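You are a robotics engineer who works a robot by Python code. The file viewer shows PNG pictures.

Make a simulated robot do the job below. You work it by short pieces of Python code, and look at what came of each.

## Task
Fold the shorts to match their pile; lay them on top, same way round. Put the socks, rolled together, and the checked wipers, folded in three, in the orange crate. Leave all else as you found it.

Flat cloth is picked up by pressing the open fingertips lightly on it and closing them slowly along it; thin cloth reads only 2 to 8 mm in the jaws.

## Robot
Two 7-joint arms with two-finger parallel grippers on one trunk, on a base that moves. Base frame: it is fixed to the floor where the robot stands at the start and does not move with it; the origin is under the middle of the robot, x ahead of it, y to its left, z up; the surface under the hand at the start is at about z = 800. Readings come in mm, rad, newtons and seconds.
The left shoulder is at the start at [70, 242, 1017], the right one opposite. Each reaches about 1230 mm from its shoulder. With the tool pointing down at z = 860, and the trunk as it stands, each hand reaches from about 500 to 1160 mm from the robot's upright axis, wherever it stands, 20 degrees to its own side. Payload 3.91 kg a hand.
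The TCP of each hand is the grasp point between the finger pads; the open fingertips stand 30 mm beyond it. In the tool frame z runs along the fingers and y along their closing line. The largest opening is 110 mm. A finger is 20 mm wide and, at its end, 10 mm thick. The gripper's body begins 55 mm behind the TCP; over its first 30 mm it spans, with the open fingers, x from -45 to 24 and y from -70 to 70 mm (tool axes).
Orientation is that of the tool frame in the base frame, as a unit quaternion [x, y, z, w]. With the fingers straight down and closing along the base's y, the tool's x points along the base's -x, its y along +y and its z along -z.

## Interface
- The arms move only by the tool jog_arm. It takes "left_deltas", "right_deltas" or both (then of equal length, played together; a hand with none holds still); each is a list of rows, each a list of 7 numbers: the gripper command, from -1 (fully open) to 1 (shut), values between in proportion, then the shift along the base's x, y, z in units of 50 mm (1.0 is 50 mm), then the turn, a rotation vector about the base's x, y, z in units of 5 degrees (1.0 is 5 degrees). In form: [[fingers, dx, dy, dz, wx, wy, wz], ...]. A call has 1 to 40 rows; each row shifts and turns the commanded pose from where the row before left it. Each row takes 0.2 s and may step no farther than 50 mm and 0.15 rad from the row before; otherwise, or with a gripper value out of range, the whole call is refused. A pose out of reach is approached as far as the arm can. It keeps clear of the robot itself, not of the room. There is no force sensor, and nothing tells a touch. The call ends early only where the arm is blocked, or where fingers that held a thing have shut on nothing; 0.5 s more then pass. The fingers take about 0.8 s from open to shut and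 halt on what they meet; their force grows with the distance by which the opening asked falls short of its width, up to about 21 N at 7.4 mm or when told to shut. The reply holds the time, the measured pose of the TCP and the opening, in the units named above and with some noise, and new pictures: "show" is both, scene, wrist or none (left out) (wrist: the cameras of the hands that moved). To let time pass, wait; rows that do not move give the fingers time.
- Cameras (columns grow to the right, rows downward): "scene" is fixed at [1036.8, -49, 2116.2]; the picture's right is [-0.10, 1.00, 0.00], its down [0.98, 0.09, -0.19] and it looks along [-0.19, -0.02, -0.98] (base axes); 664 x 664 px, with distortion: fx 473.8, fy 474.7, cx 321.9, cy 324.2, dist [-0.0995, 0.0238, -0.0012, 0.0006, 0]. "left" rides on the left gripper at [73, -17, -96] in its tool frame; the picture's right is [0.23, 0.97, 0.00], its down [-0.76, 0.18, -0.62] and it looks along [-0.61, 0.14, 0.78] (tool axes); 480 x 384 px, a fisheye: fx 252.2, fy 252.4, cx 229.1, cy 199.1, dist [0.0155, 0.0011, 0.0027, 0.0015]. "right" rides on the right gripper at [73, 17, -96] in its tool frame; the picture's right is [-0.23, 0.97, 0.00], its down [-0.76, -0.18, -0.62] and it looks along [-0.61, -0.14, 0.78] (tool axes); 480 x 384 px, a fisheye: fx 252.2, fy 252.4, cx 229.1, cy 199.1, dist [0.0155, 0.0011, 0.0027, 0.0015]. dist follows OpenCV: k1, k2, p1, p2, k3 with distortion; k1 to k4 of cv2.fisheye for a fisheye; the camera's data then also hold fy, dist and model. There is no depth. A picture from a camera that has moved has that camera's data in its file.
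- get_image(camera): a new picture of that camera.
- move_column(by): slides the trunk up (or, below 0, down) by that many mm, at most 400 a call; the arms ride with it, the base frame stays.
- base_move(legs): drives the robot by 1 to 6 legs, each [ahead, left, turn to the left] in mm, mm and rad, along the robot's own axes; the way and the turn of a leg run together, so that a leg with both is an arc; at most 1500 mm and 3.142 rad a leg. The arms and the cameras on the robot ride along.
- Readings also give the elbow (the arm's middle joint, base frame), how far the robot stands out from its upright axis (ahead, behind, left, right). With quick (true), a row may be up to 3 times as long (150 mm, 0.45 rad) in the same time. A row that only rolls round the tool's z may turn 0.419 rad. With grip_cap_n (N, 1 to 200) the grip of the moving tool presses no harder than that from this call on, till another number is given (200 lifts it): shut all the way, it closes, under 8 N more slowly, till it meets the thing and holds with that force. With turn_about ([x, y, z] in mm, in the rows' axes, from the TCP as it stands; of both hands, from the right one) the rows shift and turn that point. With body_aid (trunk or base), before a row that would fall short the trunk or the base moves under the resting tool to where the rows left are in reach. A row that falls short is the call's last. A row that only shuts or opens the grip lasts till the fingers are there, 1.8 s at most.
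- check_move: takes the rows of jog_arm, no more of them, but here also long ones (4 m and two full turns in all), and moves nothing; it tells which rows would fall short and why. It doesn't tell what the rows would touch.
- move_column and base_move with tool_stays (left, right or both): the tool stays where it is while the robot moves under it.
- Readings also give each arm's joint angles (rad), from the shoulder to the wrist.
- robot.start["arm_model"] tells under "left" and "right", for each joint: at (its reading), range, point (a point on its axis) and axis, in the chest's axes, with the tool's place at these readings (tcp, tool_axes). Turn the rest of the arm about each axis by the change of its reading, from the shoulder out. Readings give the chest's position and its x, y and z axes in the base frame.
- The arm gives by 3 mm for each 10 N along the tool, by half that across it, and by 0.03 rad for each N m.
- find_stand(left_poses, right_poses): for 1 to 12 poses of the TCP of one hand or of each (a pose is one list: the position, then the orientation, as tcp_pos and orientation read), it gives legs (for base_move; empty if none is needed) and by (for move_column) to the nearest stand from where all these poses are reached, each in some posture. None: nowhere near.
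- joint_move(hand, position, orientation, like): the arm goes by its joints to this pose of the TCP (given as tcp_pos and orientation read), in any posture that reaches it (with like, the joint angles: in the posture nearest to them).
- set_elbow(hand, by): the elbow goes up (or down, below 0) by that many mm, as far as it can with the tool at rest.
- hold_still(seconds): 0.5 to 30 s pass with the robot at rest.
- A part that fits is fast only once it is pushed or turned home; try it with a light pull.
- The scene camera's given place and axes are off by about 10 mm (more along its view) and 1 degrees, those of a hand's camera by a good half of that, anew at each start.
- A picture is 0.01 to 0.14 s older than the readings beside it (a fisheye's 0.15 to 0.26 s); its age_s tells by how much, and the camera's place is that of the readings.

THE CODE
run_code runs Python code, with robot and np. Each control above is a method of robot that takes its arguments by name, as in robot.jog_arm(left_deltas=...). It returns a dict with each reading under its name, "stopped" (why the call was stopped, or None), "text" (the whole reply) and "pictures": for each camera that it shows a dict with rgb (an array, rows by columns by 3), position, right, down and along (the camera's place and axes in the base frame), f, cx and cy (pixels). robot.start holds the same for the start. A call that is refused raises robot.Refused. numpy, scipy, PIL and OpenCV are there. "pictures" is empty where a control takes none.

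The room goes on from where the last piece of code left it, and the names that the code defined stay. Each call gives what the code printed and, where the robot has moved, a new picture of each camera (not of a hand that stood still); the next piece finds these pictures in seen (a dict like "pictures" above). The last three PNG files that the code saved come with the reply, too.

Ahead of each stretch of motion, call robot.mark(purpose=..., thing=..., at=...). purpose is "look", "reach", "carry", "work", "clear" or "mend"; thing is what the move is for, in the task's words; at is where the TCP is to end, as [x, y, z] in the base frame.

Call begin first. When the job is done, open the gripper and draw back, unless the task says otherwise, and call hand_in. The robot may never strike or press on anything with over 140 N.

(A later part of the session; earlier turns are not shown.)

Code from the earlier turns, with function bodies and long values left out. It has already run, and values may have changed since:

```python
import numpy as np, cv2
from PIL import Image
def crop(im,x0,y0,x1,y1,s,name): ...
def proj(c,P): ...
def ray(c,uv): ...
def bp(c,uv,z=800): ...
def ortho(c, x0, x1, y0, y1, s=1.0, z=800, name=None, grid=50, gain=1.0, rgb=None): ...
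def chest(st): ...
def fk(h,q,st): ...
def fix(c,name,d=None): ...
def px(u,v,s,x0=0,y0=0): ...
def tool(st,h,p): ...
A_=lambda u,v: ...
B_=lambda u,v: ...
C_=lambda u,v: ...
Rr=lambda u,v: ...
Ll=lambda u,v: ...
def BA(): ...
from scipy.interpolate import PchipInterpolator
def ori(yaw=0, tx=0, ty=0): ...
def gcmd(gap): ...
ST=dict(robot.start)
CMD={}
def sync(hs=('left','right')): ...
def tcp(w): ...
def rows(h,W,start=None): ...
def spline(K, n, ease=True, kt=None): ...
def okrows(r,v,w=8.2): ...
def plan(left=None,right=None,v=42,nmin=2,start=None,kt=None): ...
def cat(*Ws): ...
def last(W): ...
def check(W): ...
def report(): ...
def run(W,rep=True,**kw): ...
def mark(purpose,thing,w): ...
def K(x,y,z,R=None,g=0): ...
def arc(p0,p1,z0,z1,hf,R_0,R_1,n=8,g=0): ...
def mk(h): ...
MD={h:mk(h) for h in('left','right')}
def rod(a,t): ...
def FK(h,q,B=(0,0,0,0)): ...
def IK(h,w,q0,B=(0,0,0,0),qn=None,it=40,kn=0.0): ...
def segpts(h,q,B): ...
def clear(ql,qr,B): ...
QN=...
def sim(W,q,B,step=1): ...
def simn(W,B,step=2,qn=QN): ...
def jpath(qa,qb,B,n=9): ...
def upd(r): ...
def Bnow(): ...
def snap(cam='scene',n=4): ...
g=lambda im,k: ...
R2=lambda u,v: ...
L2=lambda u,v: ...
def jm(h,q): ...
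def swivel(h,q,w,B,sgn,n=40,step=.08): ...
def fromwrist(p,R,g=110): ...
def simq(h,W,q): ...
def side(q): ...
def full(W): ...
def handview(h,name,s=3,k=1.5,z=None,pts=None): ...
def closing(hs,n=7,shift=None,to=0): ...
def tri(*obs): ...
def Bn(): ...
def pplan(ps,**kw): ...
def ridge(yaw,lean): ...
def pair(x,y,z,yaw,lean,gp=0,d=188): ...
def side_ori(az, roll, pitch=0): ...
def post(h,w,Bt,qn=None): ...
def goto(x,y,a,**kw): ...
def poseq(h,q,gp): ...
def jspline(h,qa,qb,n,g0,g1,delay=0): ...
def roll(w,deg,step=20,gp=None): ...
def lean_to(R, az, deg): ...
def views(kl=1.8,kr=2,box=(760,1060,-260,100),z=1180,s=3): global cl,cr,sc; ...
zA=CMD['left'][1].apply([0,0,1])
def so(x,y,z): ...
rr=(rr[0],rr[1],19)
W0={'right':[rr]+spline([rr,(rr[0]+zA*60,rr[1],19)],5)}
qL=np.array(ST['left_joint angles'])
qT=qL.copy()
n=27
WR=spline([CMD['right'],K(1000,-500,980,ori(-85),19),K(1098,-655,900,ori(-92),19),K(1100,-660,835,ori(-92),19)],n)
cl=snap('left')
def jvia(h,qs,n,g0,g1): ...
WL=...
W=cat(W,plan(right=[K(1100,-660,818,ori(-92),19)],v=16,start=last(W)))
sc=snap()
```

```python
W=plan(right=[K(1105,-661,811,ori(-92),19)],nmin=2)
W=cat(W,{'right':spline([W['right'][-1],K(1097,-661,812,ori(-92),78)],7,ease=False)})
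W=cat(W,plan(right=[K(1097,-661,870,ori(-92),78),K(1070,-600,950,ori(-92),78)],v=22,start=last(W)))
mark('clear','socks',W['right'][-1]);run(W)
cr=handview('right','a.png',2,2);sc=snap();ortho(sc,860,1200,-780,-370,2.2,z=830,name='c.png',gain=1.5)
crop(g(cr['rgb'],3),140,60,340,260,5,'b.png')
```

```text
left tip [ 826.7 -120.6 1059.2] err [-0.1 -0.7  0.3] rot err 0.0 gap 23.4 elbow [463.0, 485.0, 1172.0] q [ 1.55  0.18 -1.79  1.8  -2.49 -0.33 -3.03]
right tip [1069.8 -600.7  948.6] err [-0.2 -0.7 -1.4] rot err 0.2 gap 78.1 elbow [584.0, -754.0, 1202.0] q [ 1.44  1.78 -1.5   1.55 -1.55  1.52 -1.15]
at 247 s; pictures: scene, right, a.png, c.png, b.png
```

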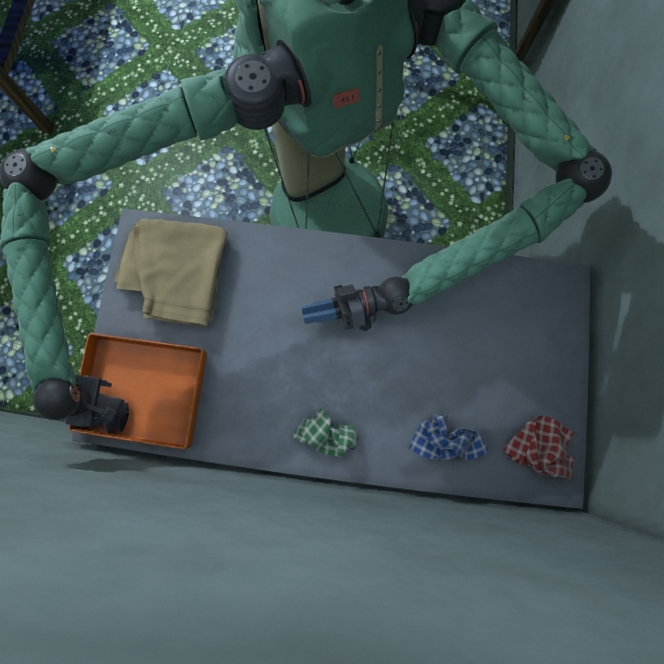

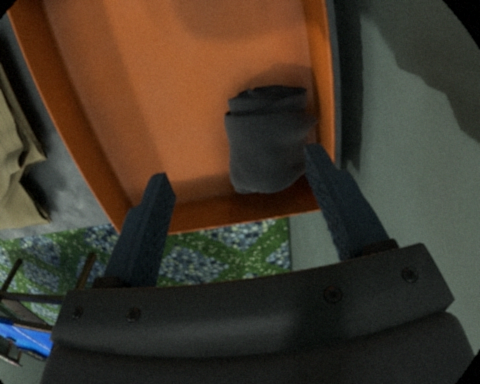

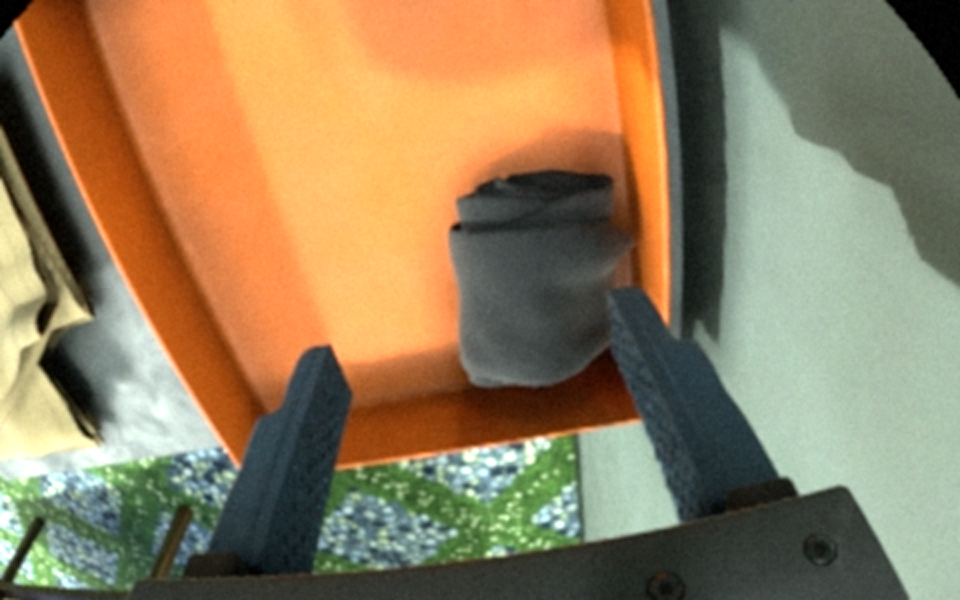

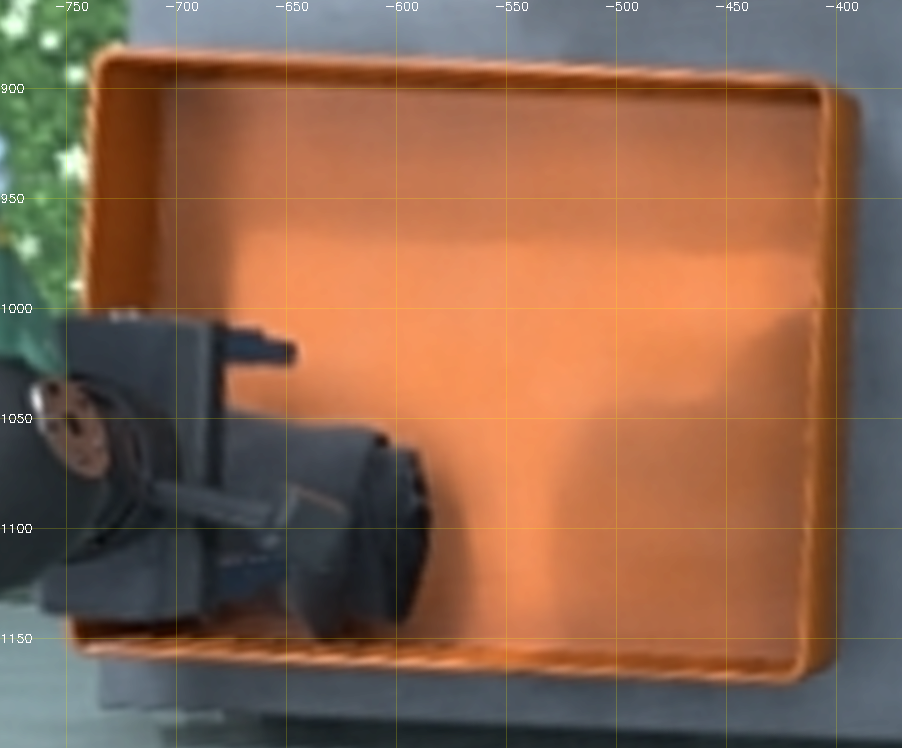

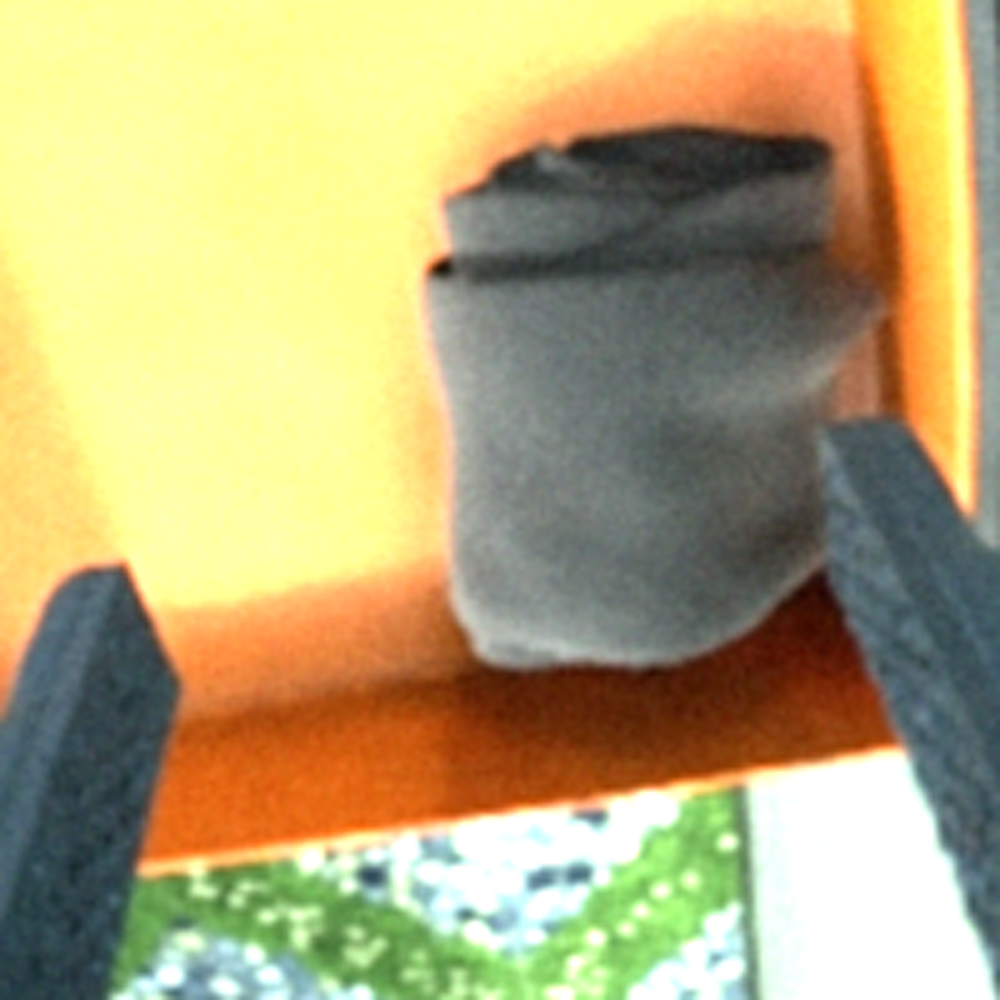

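```python
sc=snap('scene',12)
def sharp(o,a=1.0,s=4):
    return np.clip(o*(1+a)-a*cv2.GaussianBlur(o.astype(np.float32),(0,0),s),0,255).astype(np.uint8)
def zoom(c,box,s,name,z=808,gain=1.5,grid=50):
    c=dict(c);c['rgb']=sharp(c['rgb'],.8,1.2);return ortho(c,*box,s,z=z,name=name,gain=gain,grid=grid)
zoom(sc,(1000,1180,-160,70),4.5,'a.png');zoom(sc,(990,1170,170,420),4.5,'b.png');zoom(sc,(980,1190,430,680),4.5,'c.png')
```

```text
at 247 s; pictures: a.png, b.png, c.png
```

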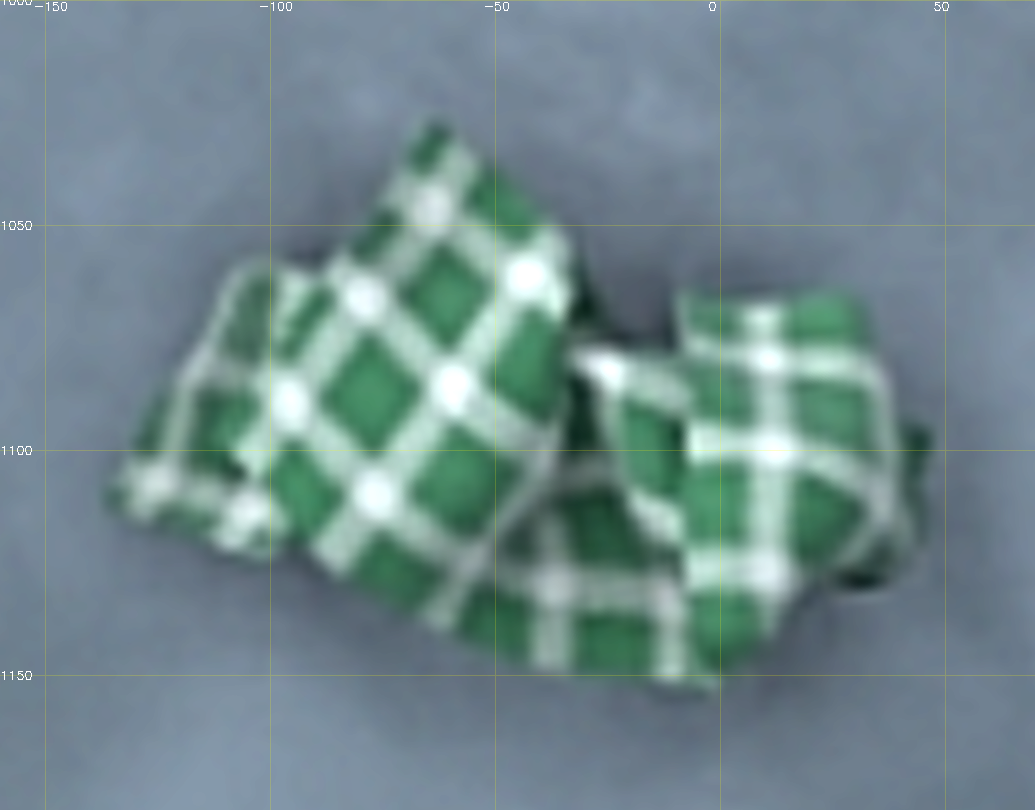

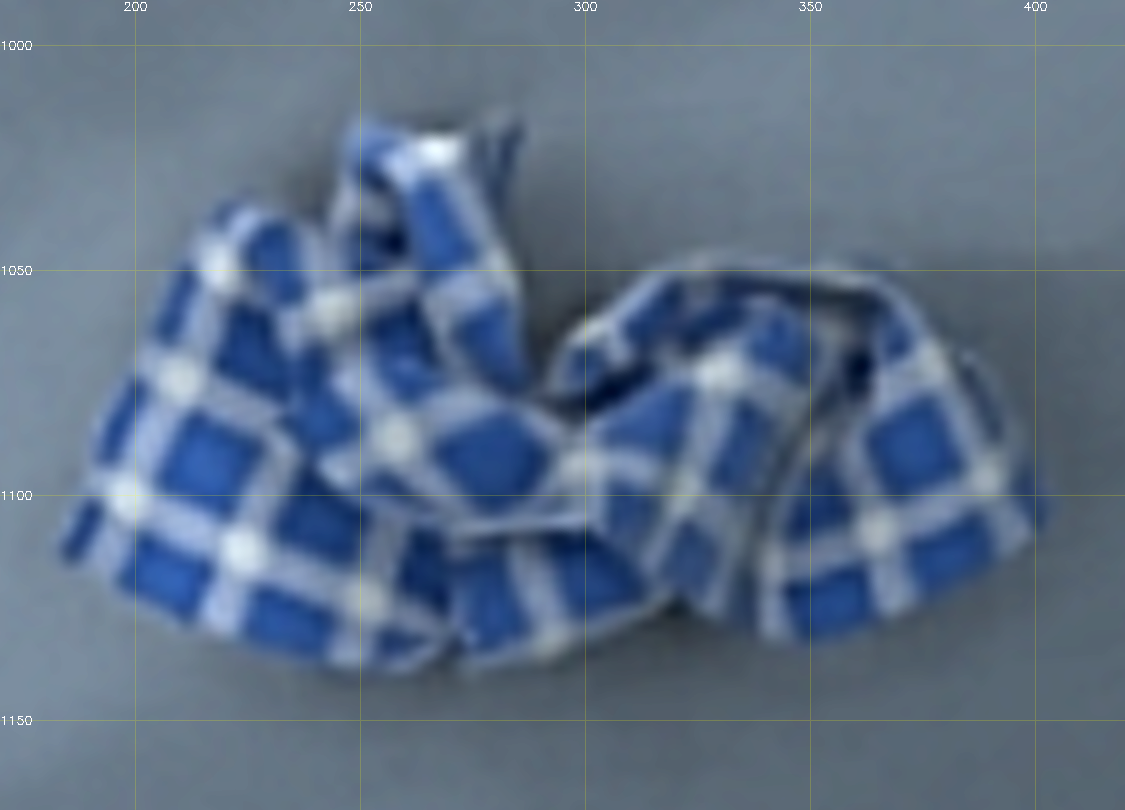

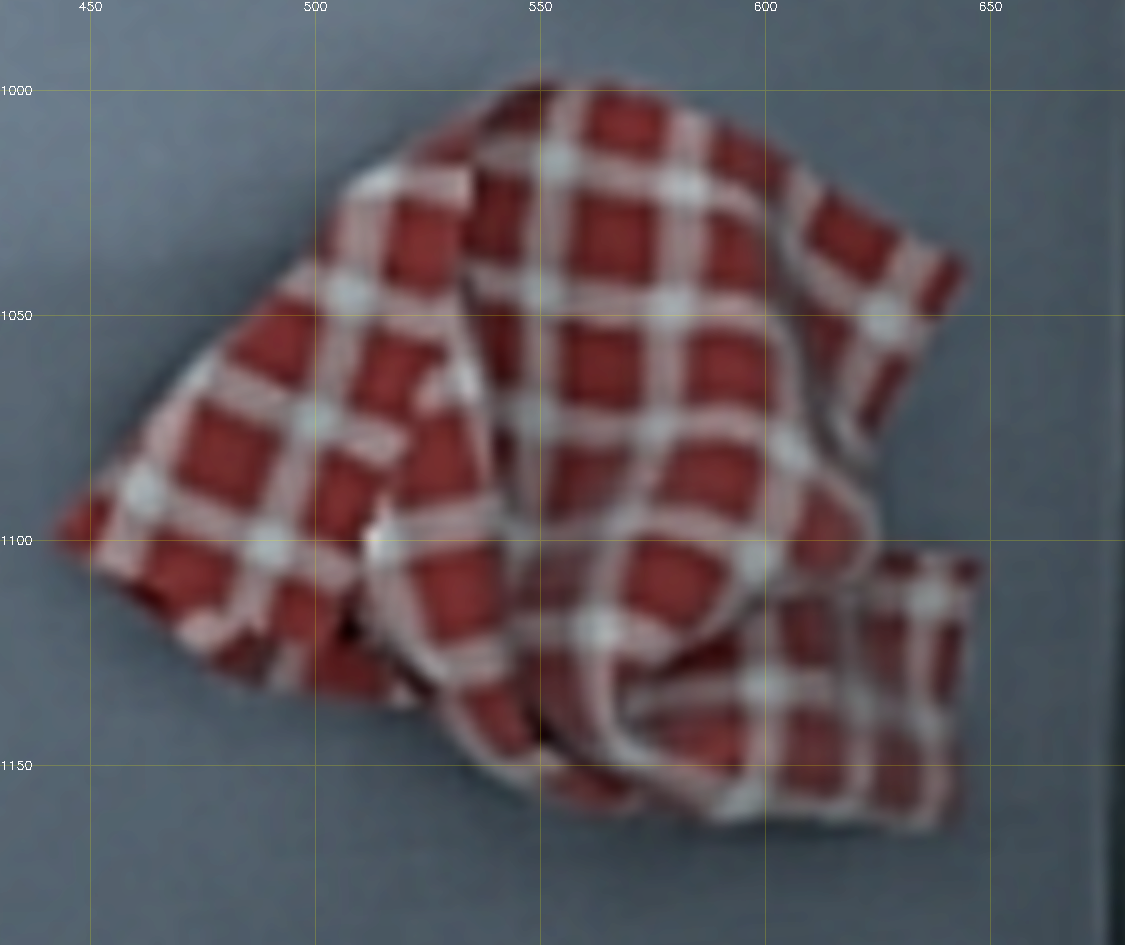

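```python
import inspect
c=snap('scene',4)
ortho(c,480,1280,-780,760,0.8,z=805,name='o_all.png')
ortho(c,950,1220,-200,720,1.6,z=808,name='o_w.png')
report()
```

```text
left tip [ 826.7 -120.6 1059.2] err [-0.1 -0.7  0.3] rot err 0.0 gap 23.4 elbow [463.0, 485.0, 1172.0] q [ 1.55  0.18 -1.79  1.8  -2.49 -0.33 -3.03]
right tip [1069.8 -600.7  948.6] err [-0.2 -0.7 -1.4] rot err 0.2 gap 78.1 elbow [584.0, -754.0, 1202.0] q [ 1.44  1.78 -1.5   1.55 -1.55  1.52 -1.15]
at 247 s; pictures: o_all.png, o_w.png
```

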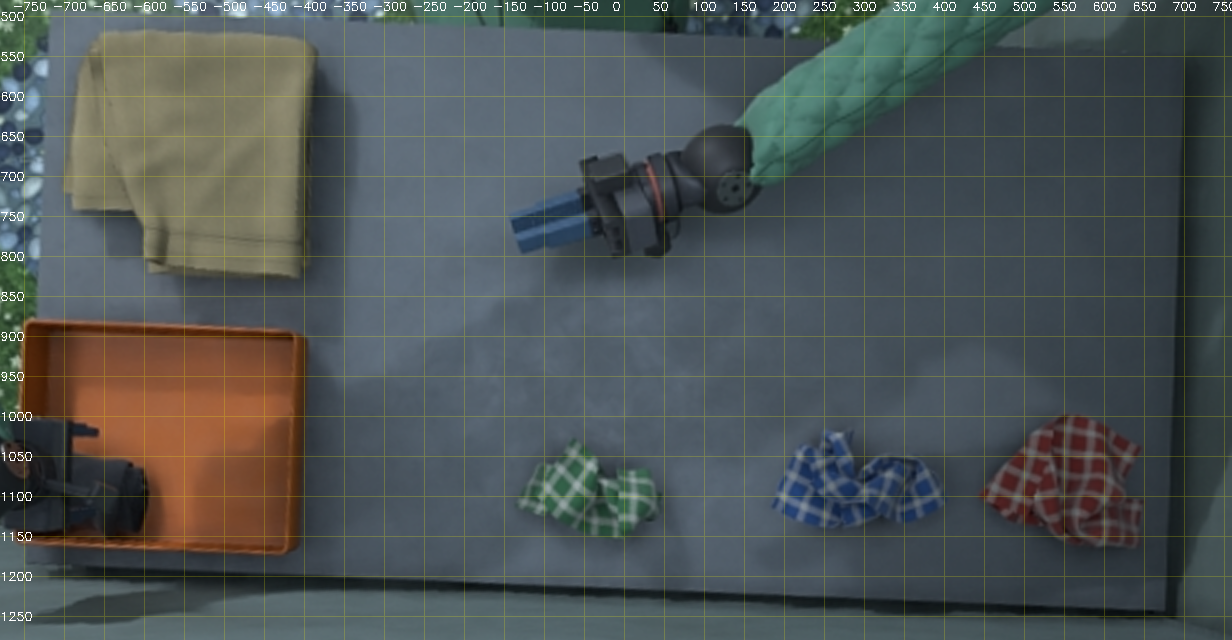

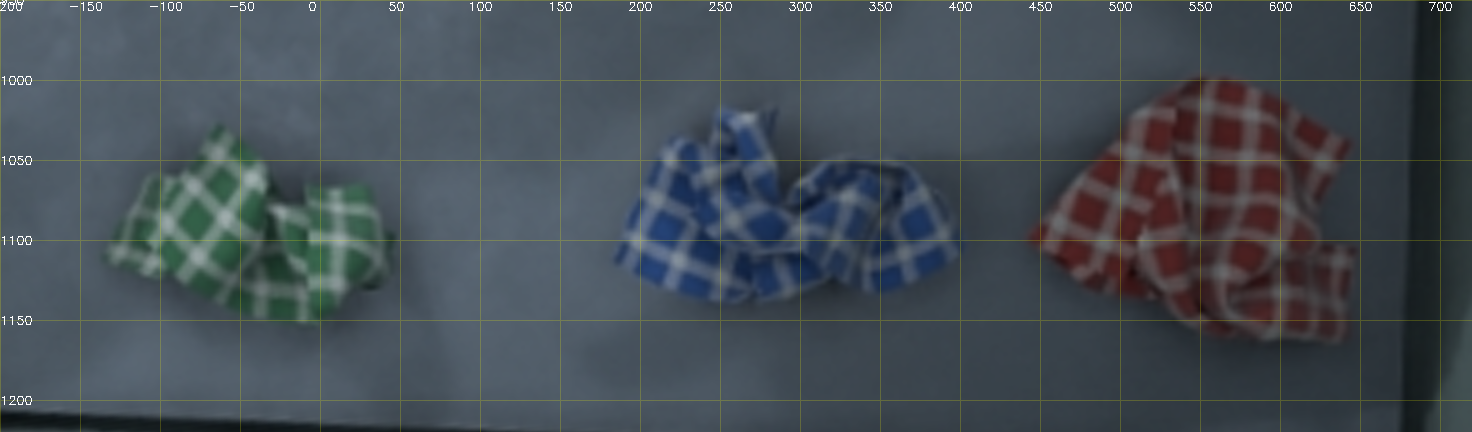

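```python
Image.fromarray(cv2.resize(np.clip(c['rgb']*1.3,0,255).astype(np.uint8),None,fx=2,fy=2,interpolation=cv2.INTER_CUBIC)).save('raw.png')
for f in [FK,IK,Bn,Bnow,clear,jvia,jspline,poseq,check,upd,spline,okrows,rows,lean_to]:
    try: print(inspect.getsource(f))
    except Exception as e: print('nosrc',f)
print(MD['left'][5],MD['right'][5]);print(QN)
print(ST['robot x, y, heading'],{k:v for k,v in ST.items() if k not in('text',)})
```

```text
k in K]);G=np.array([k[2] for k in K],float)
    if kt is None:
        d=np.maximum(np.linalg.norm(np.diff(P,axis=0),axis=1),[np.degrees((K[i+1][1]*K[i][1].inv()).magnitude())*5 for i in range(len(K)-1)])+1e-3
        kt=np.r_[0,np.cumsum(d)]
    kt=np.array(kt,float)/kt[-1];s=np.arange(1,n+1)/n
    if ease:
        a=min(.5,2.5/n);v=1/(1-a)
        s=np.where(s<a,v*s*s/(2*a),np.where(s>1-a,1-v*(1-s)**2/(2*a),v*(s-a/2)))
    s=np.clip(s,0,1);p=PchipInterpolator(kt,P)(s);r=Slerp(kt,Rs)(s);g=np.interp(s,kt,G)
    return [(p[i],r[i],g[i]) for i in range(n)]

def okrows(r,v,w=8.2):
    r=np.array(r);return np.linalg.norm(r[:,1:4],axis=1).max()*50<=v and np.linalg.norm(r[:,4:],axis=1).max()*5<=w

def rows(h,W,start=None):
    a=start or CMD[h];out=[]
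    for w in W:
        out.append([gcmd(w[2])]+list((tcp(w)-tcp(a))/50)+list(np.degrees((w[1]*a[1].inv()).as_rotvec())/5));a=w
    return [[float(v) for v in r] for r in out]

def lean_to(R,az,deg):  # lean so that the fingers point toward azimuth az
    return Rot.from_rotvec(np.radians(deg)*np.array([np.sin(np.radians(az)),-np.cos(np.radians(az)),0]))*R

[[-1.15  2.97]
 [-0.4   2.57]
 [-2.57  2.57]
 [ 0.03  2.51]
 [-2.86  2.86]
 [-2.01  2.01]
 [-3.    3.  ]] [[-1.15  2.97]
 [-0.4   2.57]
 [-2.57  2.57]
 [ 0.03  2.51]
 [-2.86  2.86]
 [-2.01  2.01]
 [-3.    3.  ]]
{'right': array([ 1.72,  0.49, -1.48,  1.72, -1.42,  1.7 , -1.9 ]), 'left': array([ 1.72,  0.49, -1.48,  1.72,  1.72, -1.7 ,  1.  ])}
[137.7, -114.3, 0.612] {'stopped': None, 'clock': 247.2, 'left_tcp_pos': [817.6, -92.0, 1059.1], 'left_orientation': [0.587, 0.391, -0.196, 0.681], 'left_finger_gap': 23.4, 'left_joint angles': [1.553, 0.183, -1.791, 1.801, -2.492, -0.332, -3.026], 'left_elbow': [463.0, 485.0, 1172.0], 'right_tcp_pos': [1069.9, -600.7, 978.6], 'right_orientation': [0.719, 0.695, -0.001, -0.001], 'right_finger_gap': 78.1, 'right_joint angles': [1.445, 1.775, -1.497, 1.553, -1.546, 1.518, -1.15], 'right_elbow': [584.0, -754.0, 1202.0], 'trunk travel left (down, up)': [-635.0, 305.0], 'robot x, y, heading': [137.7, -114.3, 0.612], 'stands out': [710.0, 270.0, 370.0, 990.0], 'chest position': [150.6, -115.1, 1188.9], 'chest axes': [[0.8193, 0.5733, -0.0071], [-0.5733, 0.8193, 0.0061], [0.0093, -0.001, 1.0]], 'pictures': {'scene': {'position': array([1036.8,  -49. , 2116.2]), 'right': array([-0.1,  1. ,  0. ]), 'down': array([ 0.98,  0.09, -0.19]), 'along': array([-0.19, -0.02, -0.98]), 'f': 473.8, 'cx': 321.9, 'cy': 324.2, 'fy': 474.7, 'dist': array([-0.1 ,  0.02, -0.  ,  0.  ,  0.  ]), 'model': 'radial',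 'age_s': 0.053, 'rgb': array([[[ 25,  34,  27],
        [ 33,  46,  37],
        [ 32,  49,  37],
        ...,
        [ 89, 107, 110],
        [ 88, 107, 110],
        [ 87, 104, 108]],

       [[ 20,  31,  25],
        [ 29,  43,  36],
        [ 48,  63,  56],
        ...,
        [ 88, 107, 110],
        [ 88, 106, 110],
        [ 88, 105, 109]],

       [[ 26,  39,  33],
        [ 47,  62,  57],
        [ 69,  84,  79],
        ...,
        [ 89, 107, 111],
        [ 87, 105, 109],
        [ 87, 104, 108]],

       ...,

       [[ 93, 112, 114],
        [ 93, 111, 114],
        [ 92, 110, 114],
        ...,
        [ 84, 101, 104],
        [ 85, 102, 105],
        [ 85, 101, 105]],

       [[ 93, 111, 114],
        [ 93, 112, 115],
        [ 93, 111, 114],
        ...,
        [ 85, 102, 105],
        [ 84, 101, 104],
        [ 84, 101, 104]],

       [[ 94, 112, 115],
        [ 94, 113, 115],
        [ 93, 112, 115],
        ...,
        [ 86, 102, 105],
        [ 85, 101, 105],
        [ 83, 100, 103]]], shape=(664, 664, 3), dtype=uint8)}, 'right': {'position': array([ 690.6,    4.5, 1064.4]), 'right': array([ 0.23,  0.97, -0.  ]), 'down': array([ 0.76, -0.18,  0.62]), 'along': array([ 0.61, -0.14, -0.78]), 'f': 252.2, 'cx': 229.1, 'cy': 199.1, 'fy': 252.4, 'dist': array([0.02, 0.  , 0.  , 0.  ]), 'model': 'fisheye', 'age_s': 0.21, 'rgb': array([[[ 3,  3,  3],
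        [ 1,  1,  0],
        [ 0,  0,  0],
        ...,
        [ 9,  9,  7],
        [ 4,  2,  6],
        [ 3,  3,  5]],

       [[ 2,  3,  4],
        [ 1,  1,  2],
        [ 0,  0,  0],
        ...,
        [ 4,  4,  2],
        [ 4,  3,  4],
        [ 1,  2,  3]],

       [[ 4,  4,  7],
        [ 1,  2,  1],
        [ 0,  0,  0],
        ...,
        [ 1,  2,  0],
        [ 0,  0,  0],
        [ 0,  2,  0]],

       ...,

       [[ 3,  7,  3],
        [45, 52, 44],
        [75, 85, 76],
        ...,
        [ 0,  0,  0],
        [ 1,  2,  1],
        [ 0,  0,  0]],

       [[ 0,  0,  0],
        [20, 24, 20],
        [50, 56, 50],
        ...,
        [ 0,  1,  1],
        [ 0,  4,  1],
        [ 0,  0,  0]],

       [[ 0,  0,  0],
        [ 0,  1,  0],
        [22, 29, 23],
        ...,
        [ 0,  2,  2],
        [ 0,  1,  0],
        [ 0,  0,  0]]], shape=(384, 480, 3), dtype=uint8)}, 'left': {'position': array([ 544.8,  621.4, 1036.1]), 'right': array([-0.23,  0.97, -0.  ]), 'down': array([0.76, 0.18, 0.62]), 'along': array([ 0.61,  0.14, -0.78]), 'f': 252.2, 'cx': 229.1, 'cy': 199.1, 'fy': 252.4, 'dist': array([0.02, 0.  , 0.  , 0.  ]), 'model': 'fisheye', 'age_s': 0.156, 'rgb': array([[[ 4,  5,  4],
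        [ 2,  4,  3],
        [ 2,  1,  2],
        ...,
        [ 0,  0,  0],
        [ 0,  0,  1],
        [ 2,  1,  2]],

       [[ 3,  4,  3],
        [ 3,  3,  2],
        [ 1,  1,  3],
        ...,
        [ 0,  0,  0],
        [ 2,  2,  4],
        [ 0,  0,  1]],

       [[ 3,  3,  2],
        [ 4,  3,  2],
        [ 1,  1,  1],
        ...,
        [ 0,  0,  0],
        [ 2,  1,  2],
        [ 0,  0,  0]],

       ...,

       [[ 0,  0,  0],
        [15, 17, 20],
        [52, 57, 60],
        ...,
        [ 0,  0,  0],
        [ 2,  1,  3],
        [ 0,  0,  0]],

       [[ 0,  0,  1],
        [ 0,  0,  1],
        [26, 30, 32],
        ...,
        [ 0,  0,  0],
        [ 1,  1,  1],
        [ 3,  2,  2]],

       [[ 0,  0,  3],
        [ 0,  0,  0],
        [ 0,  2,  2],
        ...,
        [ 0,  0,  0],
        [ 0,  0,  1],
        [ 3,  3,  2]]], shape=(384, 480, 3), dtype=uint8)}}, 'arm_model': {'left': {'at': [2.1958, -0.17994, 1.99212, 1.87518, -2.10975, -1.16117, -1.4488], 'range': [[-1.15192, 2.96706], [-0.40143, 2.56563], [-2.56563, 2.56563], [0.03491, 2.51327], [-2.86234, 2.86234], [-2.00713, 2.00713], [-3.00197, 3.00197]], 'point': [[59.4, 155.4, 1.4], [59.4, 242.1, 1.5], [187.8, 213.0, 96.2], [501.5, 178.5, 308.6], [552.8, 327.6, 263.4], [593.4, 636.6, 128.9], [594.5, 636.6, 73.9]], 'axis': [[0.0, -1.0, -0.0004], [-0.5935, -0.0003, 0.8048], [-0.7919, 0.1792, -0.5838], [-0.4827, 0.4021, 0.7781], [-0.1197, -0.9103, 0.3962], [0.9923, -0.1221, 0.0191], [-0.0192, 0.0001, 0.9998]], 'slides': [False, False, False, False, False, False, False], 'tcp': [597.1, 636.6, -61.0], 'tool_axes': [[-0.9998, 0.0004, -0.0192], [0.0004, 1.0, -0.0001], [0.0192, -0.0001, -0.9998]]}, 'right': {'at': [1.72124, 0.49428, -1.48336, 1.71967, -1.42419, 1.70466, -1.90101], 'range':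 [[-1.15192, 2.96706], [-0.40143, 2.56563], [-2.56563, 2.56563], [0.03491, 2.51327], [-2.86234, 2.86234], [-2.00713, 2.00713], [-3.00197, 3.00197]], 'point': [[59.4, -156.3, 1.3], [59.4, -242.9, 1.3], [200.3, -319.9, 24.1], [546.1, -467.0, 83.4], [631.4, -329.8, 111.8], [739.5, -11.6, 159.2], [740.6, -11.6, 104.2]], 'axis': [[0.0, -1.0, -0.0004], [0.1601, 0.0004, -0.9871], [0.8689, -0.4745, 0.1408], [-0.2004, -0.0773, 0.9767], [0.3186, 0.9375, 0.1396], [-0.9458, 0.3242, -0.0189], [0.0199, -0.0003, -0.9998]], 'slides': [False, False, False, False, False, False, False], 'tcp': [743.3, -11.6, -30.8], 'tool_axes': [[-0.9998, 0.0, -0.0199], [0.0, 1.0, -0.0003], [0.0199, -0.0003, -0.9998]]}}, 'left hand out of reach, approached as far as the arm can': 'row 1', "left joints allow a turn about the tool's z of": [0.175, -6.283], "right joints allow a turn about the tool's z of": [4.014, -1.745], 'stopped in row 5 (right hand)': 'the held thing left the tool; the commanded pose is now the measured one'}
at 247 s; pictures: raw.png
```

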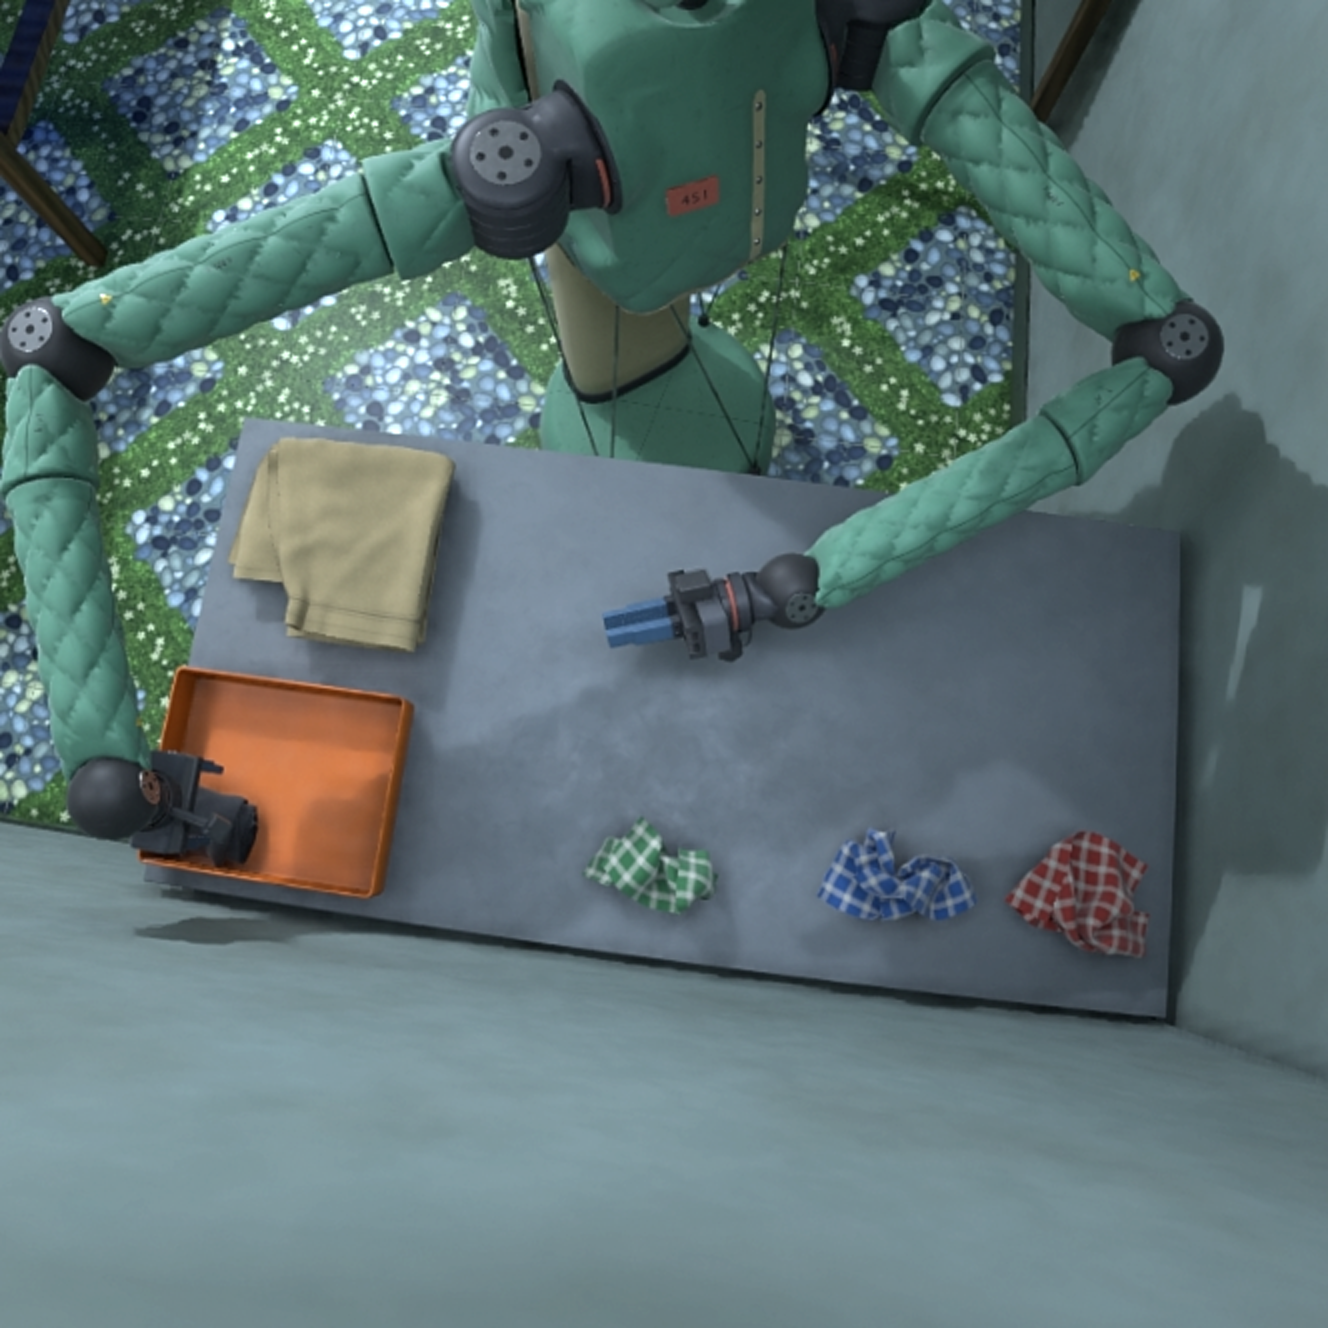

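```python
B=Bn();qa=np.array(ST['left_joint angles'])
for tip,yaw in [((1000,70,930),0),((1000,70,930),-45),((1000,70,930),-90),((1000,70,960),-60),((1000,70,1000),-60)]:
    for qn in ([1.55,0.3,-1.65,1.6,1.5,-1.5,0.3],):
        qn=np.array(qn);q,e=IK('left',K(*tip,ori(yaw)),qn,B,qn,80,.3)
        T,dev,sink=jpath(qa,q,B,13)
        print(tip,yaw,q.round(2),'err %.1f dev %.0f sink %.0f'%(e,dev,sink),'elbow',T[-1,3:6].round(),'tcp zmax',T[:,2].max().round(),'xmax',T[:,0].max().round())
print(T.round(1))
B2=(190,-150,-0.1,B[3])
for h,tip,yaw in [('left',(1000,70,930),-45),('right',(1010,-190,930),0),('right',(1010,-190,930),-90),('left',(1104,403,800),0),('right',(1113,183,800),0),('left',(1099,442,800),0),('left',(1038,644,800),0),('left',(980,-450,805),-90),('right',(980,-670,805),-90)]:
    q,e=IK(h,K(*tip,ori(yaw)),QN[h],B2,QN[h],80,.3);print(h,tip,yaw,q.round(2),round(e,1),FK(h,q,B2)[2][3].round())
```

```text
(1000, 70, 930) 0 [ 1.55 -0.17 -1.6   1.05  1.55 -1.53  0.61] err 0.0 dev 210 sink 0 elbow [ 570.  326. 1170.] tcp zmax 1177.0 xmax 1104.0
(1000, 70, 930) -45 [ 1.55 -0.17 -1.6   1.05  1.56 -1.53 -0.17] err 0.0 dev 210 sink 0 elbow [ 570.  326. 1171.] tcp zmax 1176.0 xmax 1104.0
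(1000, 70, 930) -90 [ 1.55 -0.17 -1.61  1.05  1.56 -1.53 -0.96] err 0.0 dev 210 sink 0 elbow [ 570.  326. 1171.] tcp zmax 1176.0 xmax 1104.0
(1000, 70, 960) -60 [ 1.58 -0.17 -1.58  1.05  1.57 -1.56 -0.43] err 0.0 dev 201 sink 0 elbow [ 570.  327. 1187.] tcp zmax 1189.0 xmax 1104.0
(1000, 70, 1000) -60 [ 1.62 -0.17 -1.56  1.05  1.6  -1.59 -0.43] err 0.0 dev 185 sink 1 elbow [ 570.  327. 1208.] tcp zmax 1209.0 xmax 1105.0
[[ 815.   -85.1 1059.8  469.4  490.8 1165.6  757.2   95.9 1057.3    0.3   -1.     0. ]
 [ 851.4  -80.9 1103.6  480.1  478.7 1169.1  783.2   93.  1069.1    0.4   -0.9    0.2]
 [ 896.2  -65.  1146.8  490.5  466.2 1172.6  808.2   90.2 1081.6    0.5   -0.8    0.3]
 [ 946.2  -36.6 1182.4  500.4  453.4 1176.1  832.2   87.4 1094.7    0.6   -0.7    0.5]
 [ 996.8    2.6 1204.5  509.9  440.3 1179.7  855.1   84.8 1108.3    0.7   -0.4    0.5]
 [1042.5   48.1 1209.   519.   426.9 1183.2  877.    82.3 1122.4    0.9   -0.2    0.5]
 [1078.1   93.2 1195.1  527.7  413.3 1186.8  897.9   80.  1136.6    0.9    0.1    0.3]
 [1099.5  130.7 1165.4  535.9  399.4 1190.3  917.6   77.9 1150.9    1.     0.3    0.1]
 [1104.7  154.2 1125.6  543.7  385.2 1193.8  936.3   75.9 1165.3    0.9    0.4   -0.2]
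 [1094.1  159.1 1083.6  551.   370.9 1197.3  953.8   74.1 1179.5    0.7    0.4   -0.5]
 [1070.2  144.4 1048.7  557.9  356.3 1200.8  970.3   72.6 1193.4    0.5    0.4   -0.8]
 [1037.1  112.7 1028.8  564.4  341.6 1204.2  985.7   71.2 1206.9    0.3    0.2   -0.9]
 [1000.    70.  1030.   570.3  326.6 1207.5 1000.    70.  1219.9    0.    -0.    -1. ]]
left (1000, 70, 930) -45 [ 1.55  0.93 -1.6   1.8   1.54 -1.52  0.18] 0.0 [ 685.  458. 1177.]
right (1010, -190, 930) 0 [ 1.55  0.37 -1.6   1.56 -1.6   1.53 -2.06] 0.0 [ 744. -613. 1172.]
right (1010, -190, 930) -90 [ 1.54  0.37 -1.58  1.56 -1.61  1.54 -0.49] 0.0 [ 743. -613. 1166.]
left (1104, 403, 800) 0 [ 1.41  1.06 -1.64  1.25  1.56 -1.34  0.29] 0.0 [ 628.  507. 1136.]
right (1113, 183, 800) 0 [ 1.35 -0.4  -1.64  0.03 -1.59  1.4  -2.83] 255.6 [ 738. -202. 1077.]
left (1099, 442, 800) 0 [ 1.41  1.09 -1.64  1.21  1.57 -1.33  0.23] 0.0 [ 618.  515. 1137.]
left (1038, 644, 800) 0 [ 1.37  1.21 -1.63  1.01  1.64 -1.32 -0.11] 0.0 [ 561.  553. 1141.]
left (980, -450, 805) -90 [ 1.45  0.05 -1.7   1.26  1.48 -1.4  -0.24] 0.0 [ 827.   19. 1112.]
right (980, -670, 805) -90 [ 1.41  0.98 -1.63  1.54 -1.66  1.37 -1.1 ] 0.0 [ 528. -858. 1130.]
at 247 s; pictures: none, as the robot has not moved
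```

```python
qn=np.array([1.6,0.0,-1.6,1.2,1.55,-1.55,0.0]);w=K(975,60,980,ori(-30),24)
q,e=IK('left',w,qn,B,qn,80,.3);T,dev,sink=jpath(qa,q,B,13);print(q.round(2),e,dev,sink)
mark('reach','green checked wiper',w)
jm('left',q)
```

```text
[ 1.6  -0.14 -1.58  1.15  1.59 -1.57  0.16] 7.132289596256669e-06 195.32989052746163 0.10014244626859181
None [137.7, -114.3, 0.612] [152.0, -116.0, 1190.1] [-635.0, 305.0] 254.8
left tip [975.   60.1 980.2] err [0. 0. 0.] rot err 0.0 gap 23.4 elbow [552.0, 347.0, 1194.0] q [ 1.57 -0.12 -1.54  1.18  1.56 -1.6   0.16]
right tip [1070.3 -600.   948.5] err [0. 0. 0.] rot err 0.0 gap 78.1 elbow [584.0, -754.0, 1202.0] q [ 1.45  1.78 -1.5   1.56 -1.55  1.52 -1.15]
at 255 s; pictures: scene, left
```

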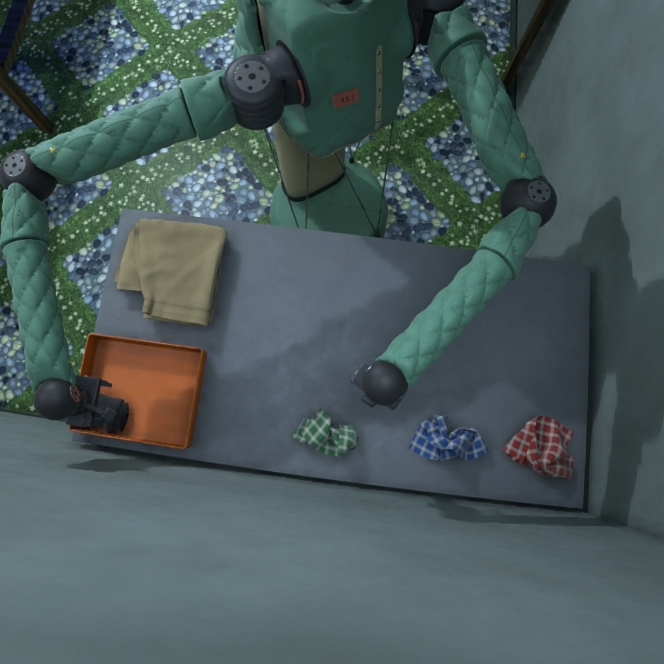

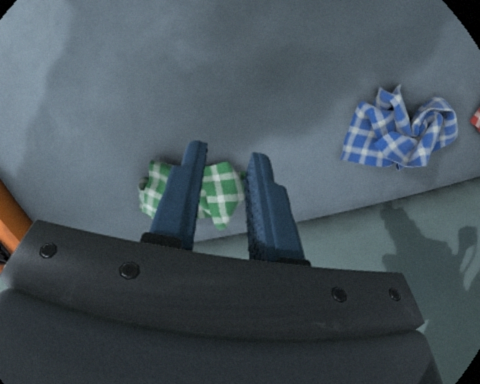

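```python
cL1=snap('left',4)
zoom(cL1,(320,70,480,190),7,'zb.png',808) if False else Image.fromarray(cv2.resize(np.clip(cL1['rgb'][70:190,320:480]*1.2,0,255).astype(np.uint8),None,fx=7,fy=7,interpolation=cv2.INTER_CUBIC)).save('zb.png')
tests=[('right',(1113,183,800),-45),('right',(1112,-136,800),-45),('left',(1099,442,800),0),('left',(1038,644,800),0),('left',(915,-450,805),-90),('left',(1080,-450,805),-90),('right',(915,-670,805),-90),('right',(700,-200,800),-90),('left',(700,30,800),-90),('right',(700,50,800),-90)]
for b in [(190,-150,-0.1),(190,-150,0.1),(190,-100,0.1),(190,-50,0.0),(190,-50,0.1),(190,0,0.0),(190,-100,0.2),(190,-150,0.25),(190,-200,0.3)]:
    B2=b+(B[3],);s=''
    for h,tip,yaw in tests:
        q,e=IK(h,K(*tip,ori(yaw)),QN[h],B2,QN[h],80,.3);el=FK(h,q,B2)[2][3]
        s+=' |%s j2 %.2f j4 %.2f e%.0f y%.0f z%.0f'%(h[0],q[1],q[3],e,el[1],el[2]) if tests.index((h,tip,yaw)) in(0,3,4,5) else ' |e%.0f j2 %.1f'%(e,q[1])
    print(b,s)
```

```text
(190, -150, -0.1)  |r j2 -0.40 j4 0.03 e256 y-202 z1077 |e0 j2 0.1 |e0 j2 1.1 |l j2 1.21 j4 1.01 e0 y553 z1141 |l j2 0.08 j4 1.43 e0 y35 z1114 |l j2 -0.05 j4 0.93 e0 y-32 z1109 |e0 j2 1.1 |e0 j2 0.6 |e0 j2 1.1 |e0 j2 0.1
(190, -150, 0.1)  |r j2 -0.19 j4 0.65 e0 y-195 z1102 |e0 j2 0.4 |e0 j2 0.8 |l j2 0.91 j4 0.86 e0 y536 z1121 |l j2 -0.17 j4 1.27 e0 y24 z1111 |l j2 -0.37 j4 0.63 e0 y-82 z1105 |e0 j2 1.4 |e0 j2 0.8 |e0 j2 0.8 |e0 j2 0.3
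(190, -100, 0.1)  |r j2 -0.06 j4 0.83 e0 y-211 z1102 |e0 j2 0.5 |e0 j2 0.8 |l j2 0.93 j4 1.00 e0 y593 z1125 |l j2 -0.27 j4 1.15 e0 y21 z1109 |l j2 -0.40 j4 0.41 e106 y-48 z1095 |e0 j2 1.4 |e0 j2 0.9 |e0 j2 0.7 |e0 j2 0.4
(190, -50, 0.0)  |r j2 -0.11 j4 0.83 e0 y-196 z1101 |e0 j2 0.4 |e0 j2 0.9 |l j2 1.09 j4 1.18 e0 y653 z1136 |l j2 -0.25 j4 1.10 e0 y25 z1108 |l j2 -0.40 j4 0.38 e123 y-53 z1098 |e0 j2 1.3 |e0 j2 0.9 |e0 j2 0.7 |e0 j2 0.4
(190, -50, 0.1)  |r j2 0.05 j4 0.96 e0 y-219 z1102 |e0 j2 0.6 |e0 j2 0.7 |l j2 0.93 j4 1.11 e0 y645 z1127 |l j2 -0.38 j4 1.01 e0 y15 z1107 |l j2 -0.40 j4 0.03 e319 y2 z1069 |e0 j2 1.4 |e0 j2 1.0 |e0 j2 0.6 |e0 j2 0.5
(190, 0, 0.0)  |r j2 -0.01 j4 0.95 e0 y-202 z1102 |e0 j2 0.5 |e0 j2 0.9 |l j2 1.08 j4 1.27 e0 y701 z1137 |l j2 -0.36 j4 0.95 e0 y18 z1107 |l j2 -0.40 j4 0.03 e278 y-3 z1087 |e0 j2 1.3 |e0 j2 1.0 |e0 j2 0.6 |e0 j2 0.5
(190, -100, 0.2)  |r j2 0.10 j4 0.96 e0 y-231 z1103 |e0 j2 0.7 |e0 j2 0.6 |l j2 0.77 j4 0.91 e0 y577 z1118 |l j2 -0.40 j4 1.06 e0 y11 z1108 |l j2 -0.40 j4 0.28 e137 y7 z1085 |e0 j2 1.6 |e0 j2 1.0 |e0 j2 0.6 |e0 j2 0.5
(190, -150, 0.25)  |r j2 0.07 j4 0.88 e0 y-233 z1103 |e0 j2 0.6 |e0 j2 0.5 |l j2 0.65 j4 0.69 e0 y505 z1112 |l j2 -0.36 j4 1.15 e0 y10 z1109 |l j2 -0.40 j4 0.42 e154 y-16 z1086 |e0 j2 1.6 |e0 j2 1.0 |e0 j2 0.6 |e0 j2 0.4
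(190, -200, 0.3)  |r j2 0.03 j4 0.79 e0 y-231 z1103 |e0 j2 0.6 |e0 j2 0.5 |l j2 0.42 j4 0.24 e0 y382 z1103 |l j2 -0.32 j4 1.22 e0 y7 z1110 |l j2 -0.40 j4 0.55 e140 y-39 z1087 |e0 j2 1.6 |e0 j2 0.9 |e0 j2 0.7 |e0 j2 0.4
at 255 s; pictures: zb.png
```

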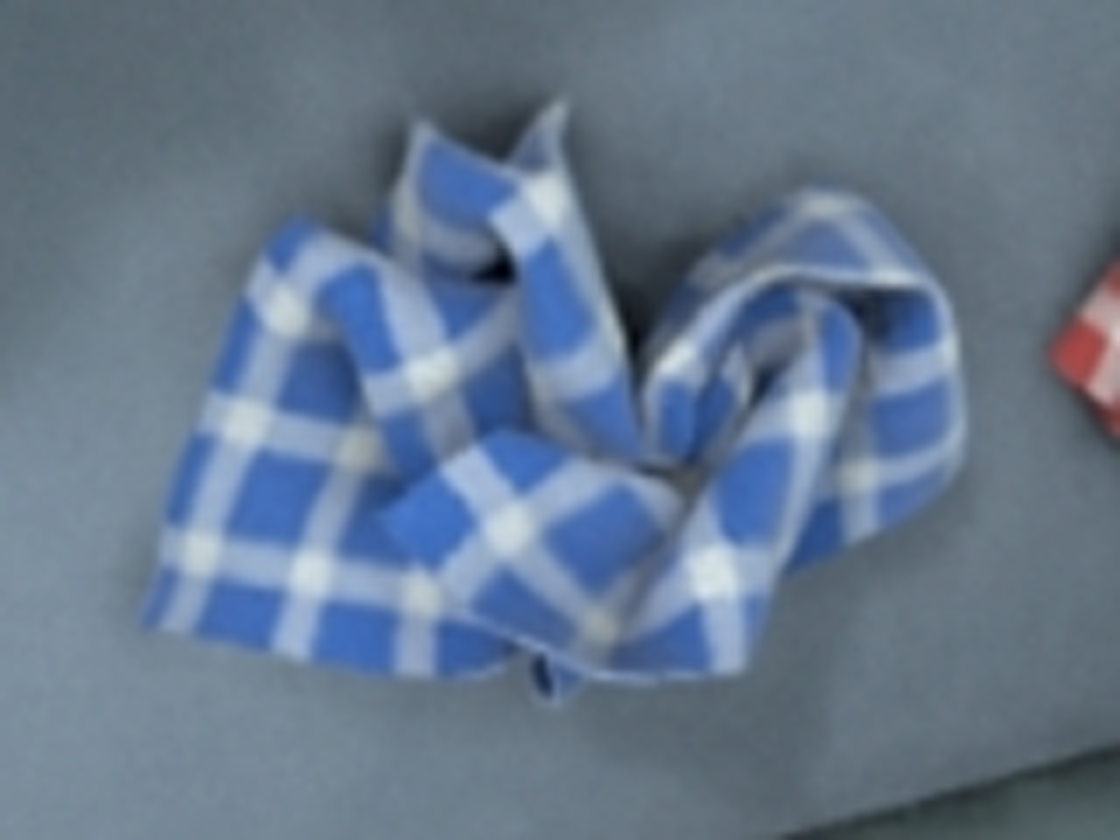

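```python
mark('reach','green checked wiper',CMD['left'])
goto(190,-150,0.09,tool_stays='both')
W=plan(right=[K(1075,-400,945,ori(-90),55),K(1085,-165,915,ori(-90),36)])
full(W)
```

```text
None [192.0, -149.7, 0.086] [204.5, -151.6, 1187.0] [-633.0, 307.0] 259.8
left tip [974.6  58.6 980.4] err [0. 0. 0.] rot err 0.0 gap 23.4 elbow [652.0, 451.0, 1186.0] q [ 1.56  0.69 -1.52  1.75  1.56 -1.61  0.45]
right tip [1070.2 -602.2  949.4] err [0. 0. 0.] rot err 0.0 gap 78.1 elbow [608.0, -820.0, 1171.0] q [ 1.5   1.08 -1.49  1.52 -1.61  1.58 -1.  ]
rows 13 err 0 clear 113 ymax 514 elbow zmin 1141 margin 0.42 | every row is in reach
at 260 s; pictures: scene
```

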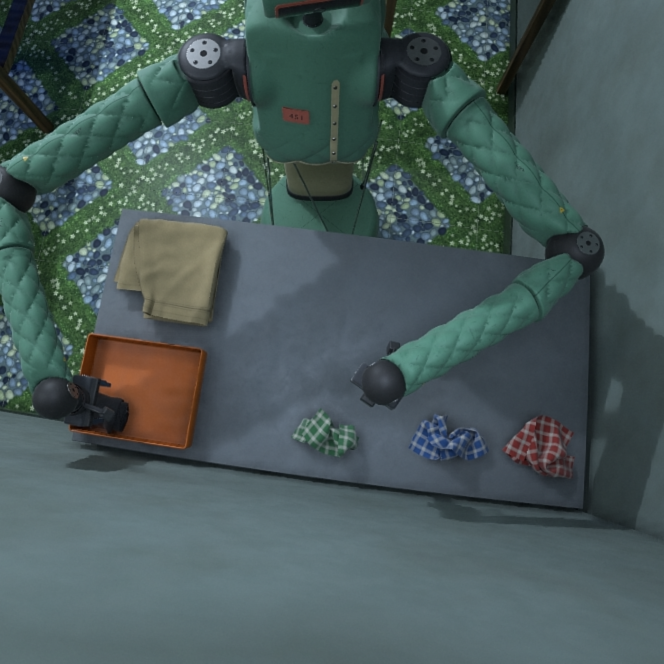

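```python
W=plan(right=[K(1075,-400,945,ori(-60),55),K(1095,-160,895,ori(-10),34)],left=[K(1020,62,950,ori(-18),30),K(1085,65,900,ori(0),34)])
full(W)
mark('reach','green checked wiper',W['right'][-1]);run(W)
cR=snap('right',4);cL=snap('left',4)
def big(c,P,name,s=5,m=15,k=1.2):
    uv=proj(c,np.array(P,float));x0,y0=np.maximum(uv.min(0)-m,0).astype(int);x1,y1=np.minimum(uv.max(0)+m,[480,384]).astype(int)
    im=cv2.resize(np.clip(c['rgb'][y0:y1,x0:x1]*k,0,255).astype(np.uint8),None,fx=s,fy=s,interpolation=cv2.INTER_CUBIC);Image.fromarray(im).save(name);print(name,'s',s,'x0,y0',x0,y0);return s,x0,y0
box=lambda x0,x1,y0,y1,z=810:[(x,y,z) for x in(x0,x1) for y in(y0,y1)]
pR=big(cR,box(1027,1152,-137,47),'r.png');pL=big(cL,box(1027,1152,-137,47),'l.png')
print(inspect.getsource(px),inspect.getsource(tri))
```

```text
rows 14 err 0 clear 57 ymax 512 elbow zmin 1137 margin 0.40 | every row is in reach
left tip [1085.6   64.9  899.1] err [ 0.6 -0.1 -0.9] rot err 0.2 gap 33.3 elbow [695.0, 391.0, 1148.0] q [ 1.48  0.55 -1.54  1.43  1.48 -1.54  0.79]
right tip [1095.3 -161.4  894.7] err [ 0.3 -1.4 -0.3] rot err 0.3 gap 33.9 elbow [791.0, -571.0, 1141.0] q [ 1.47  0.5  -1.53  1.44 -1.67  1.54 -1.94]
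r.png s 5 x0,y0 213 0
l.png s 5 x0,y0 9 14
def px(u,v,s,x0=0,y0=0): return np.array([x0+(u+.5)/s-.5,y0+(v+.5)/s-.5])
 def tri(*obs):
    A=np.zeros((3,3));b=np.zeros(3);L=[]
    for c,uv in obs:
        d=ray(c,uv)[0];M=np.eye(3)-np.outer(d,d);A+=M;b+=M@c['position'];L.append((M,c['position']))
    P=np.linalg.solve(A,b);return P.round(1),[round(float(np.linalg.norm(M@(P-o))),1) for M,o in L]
at 264 s; pictures: scene, right, left, r.png, l.png
```

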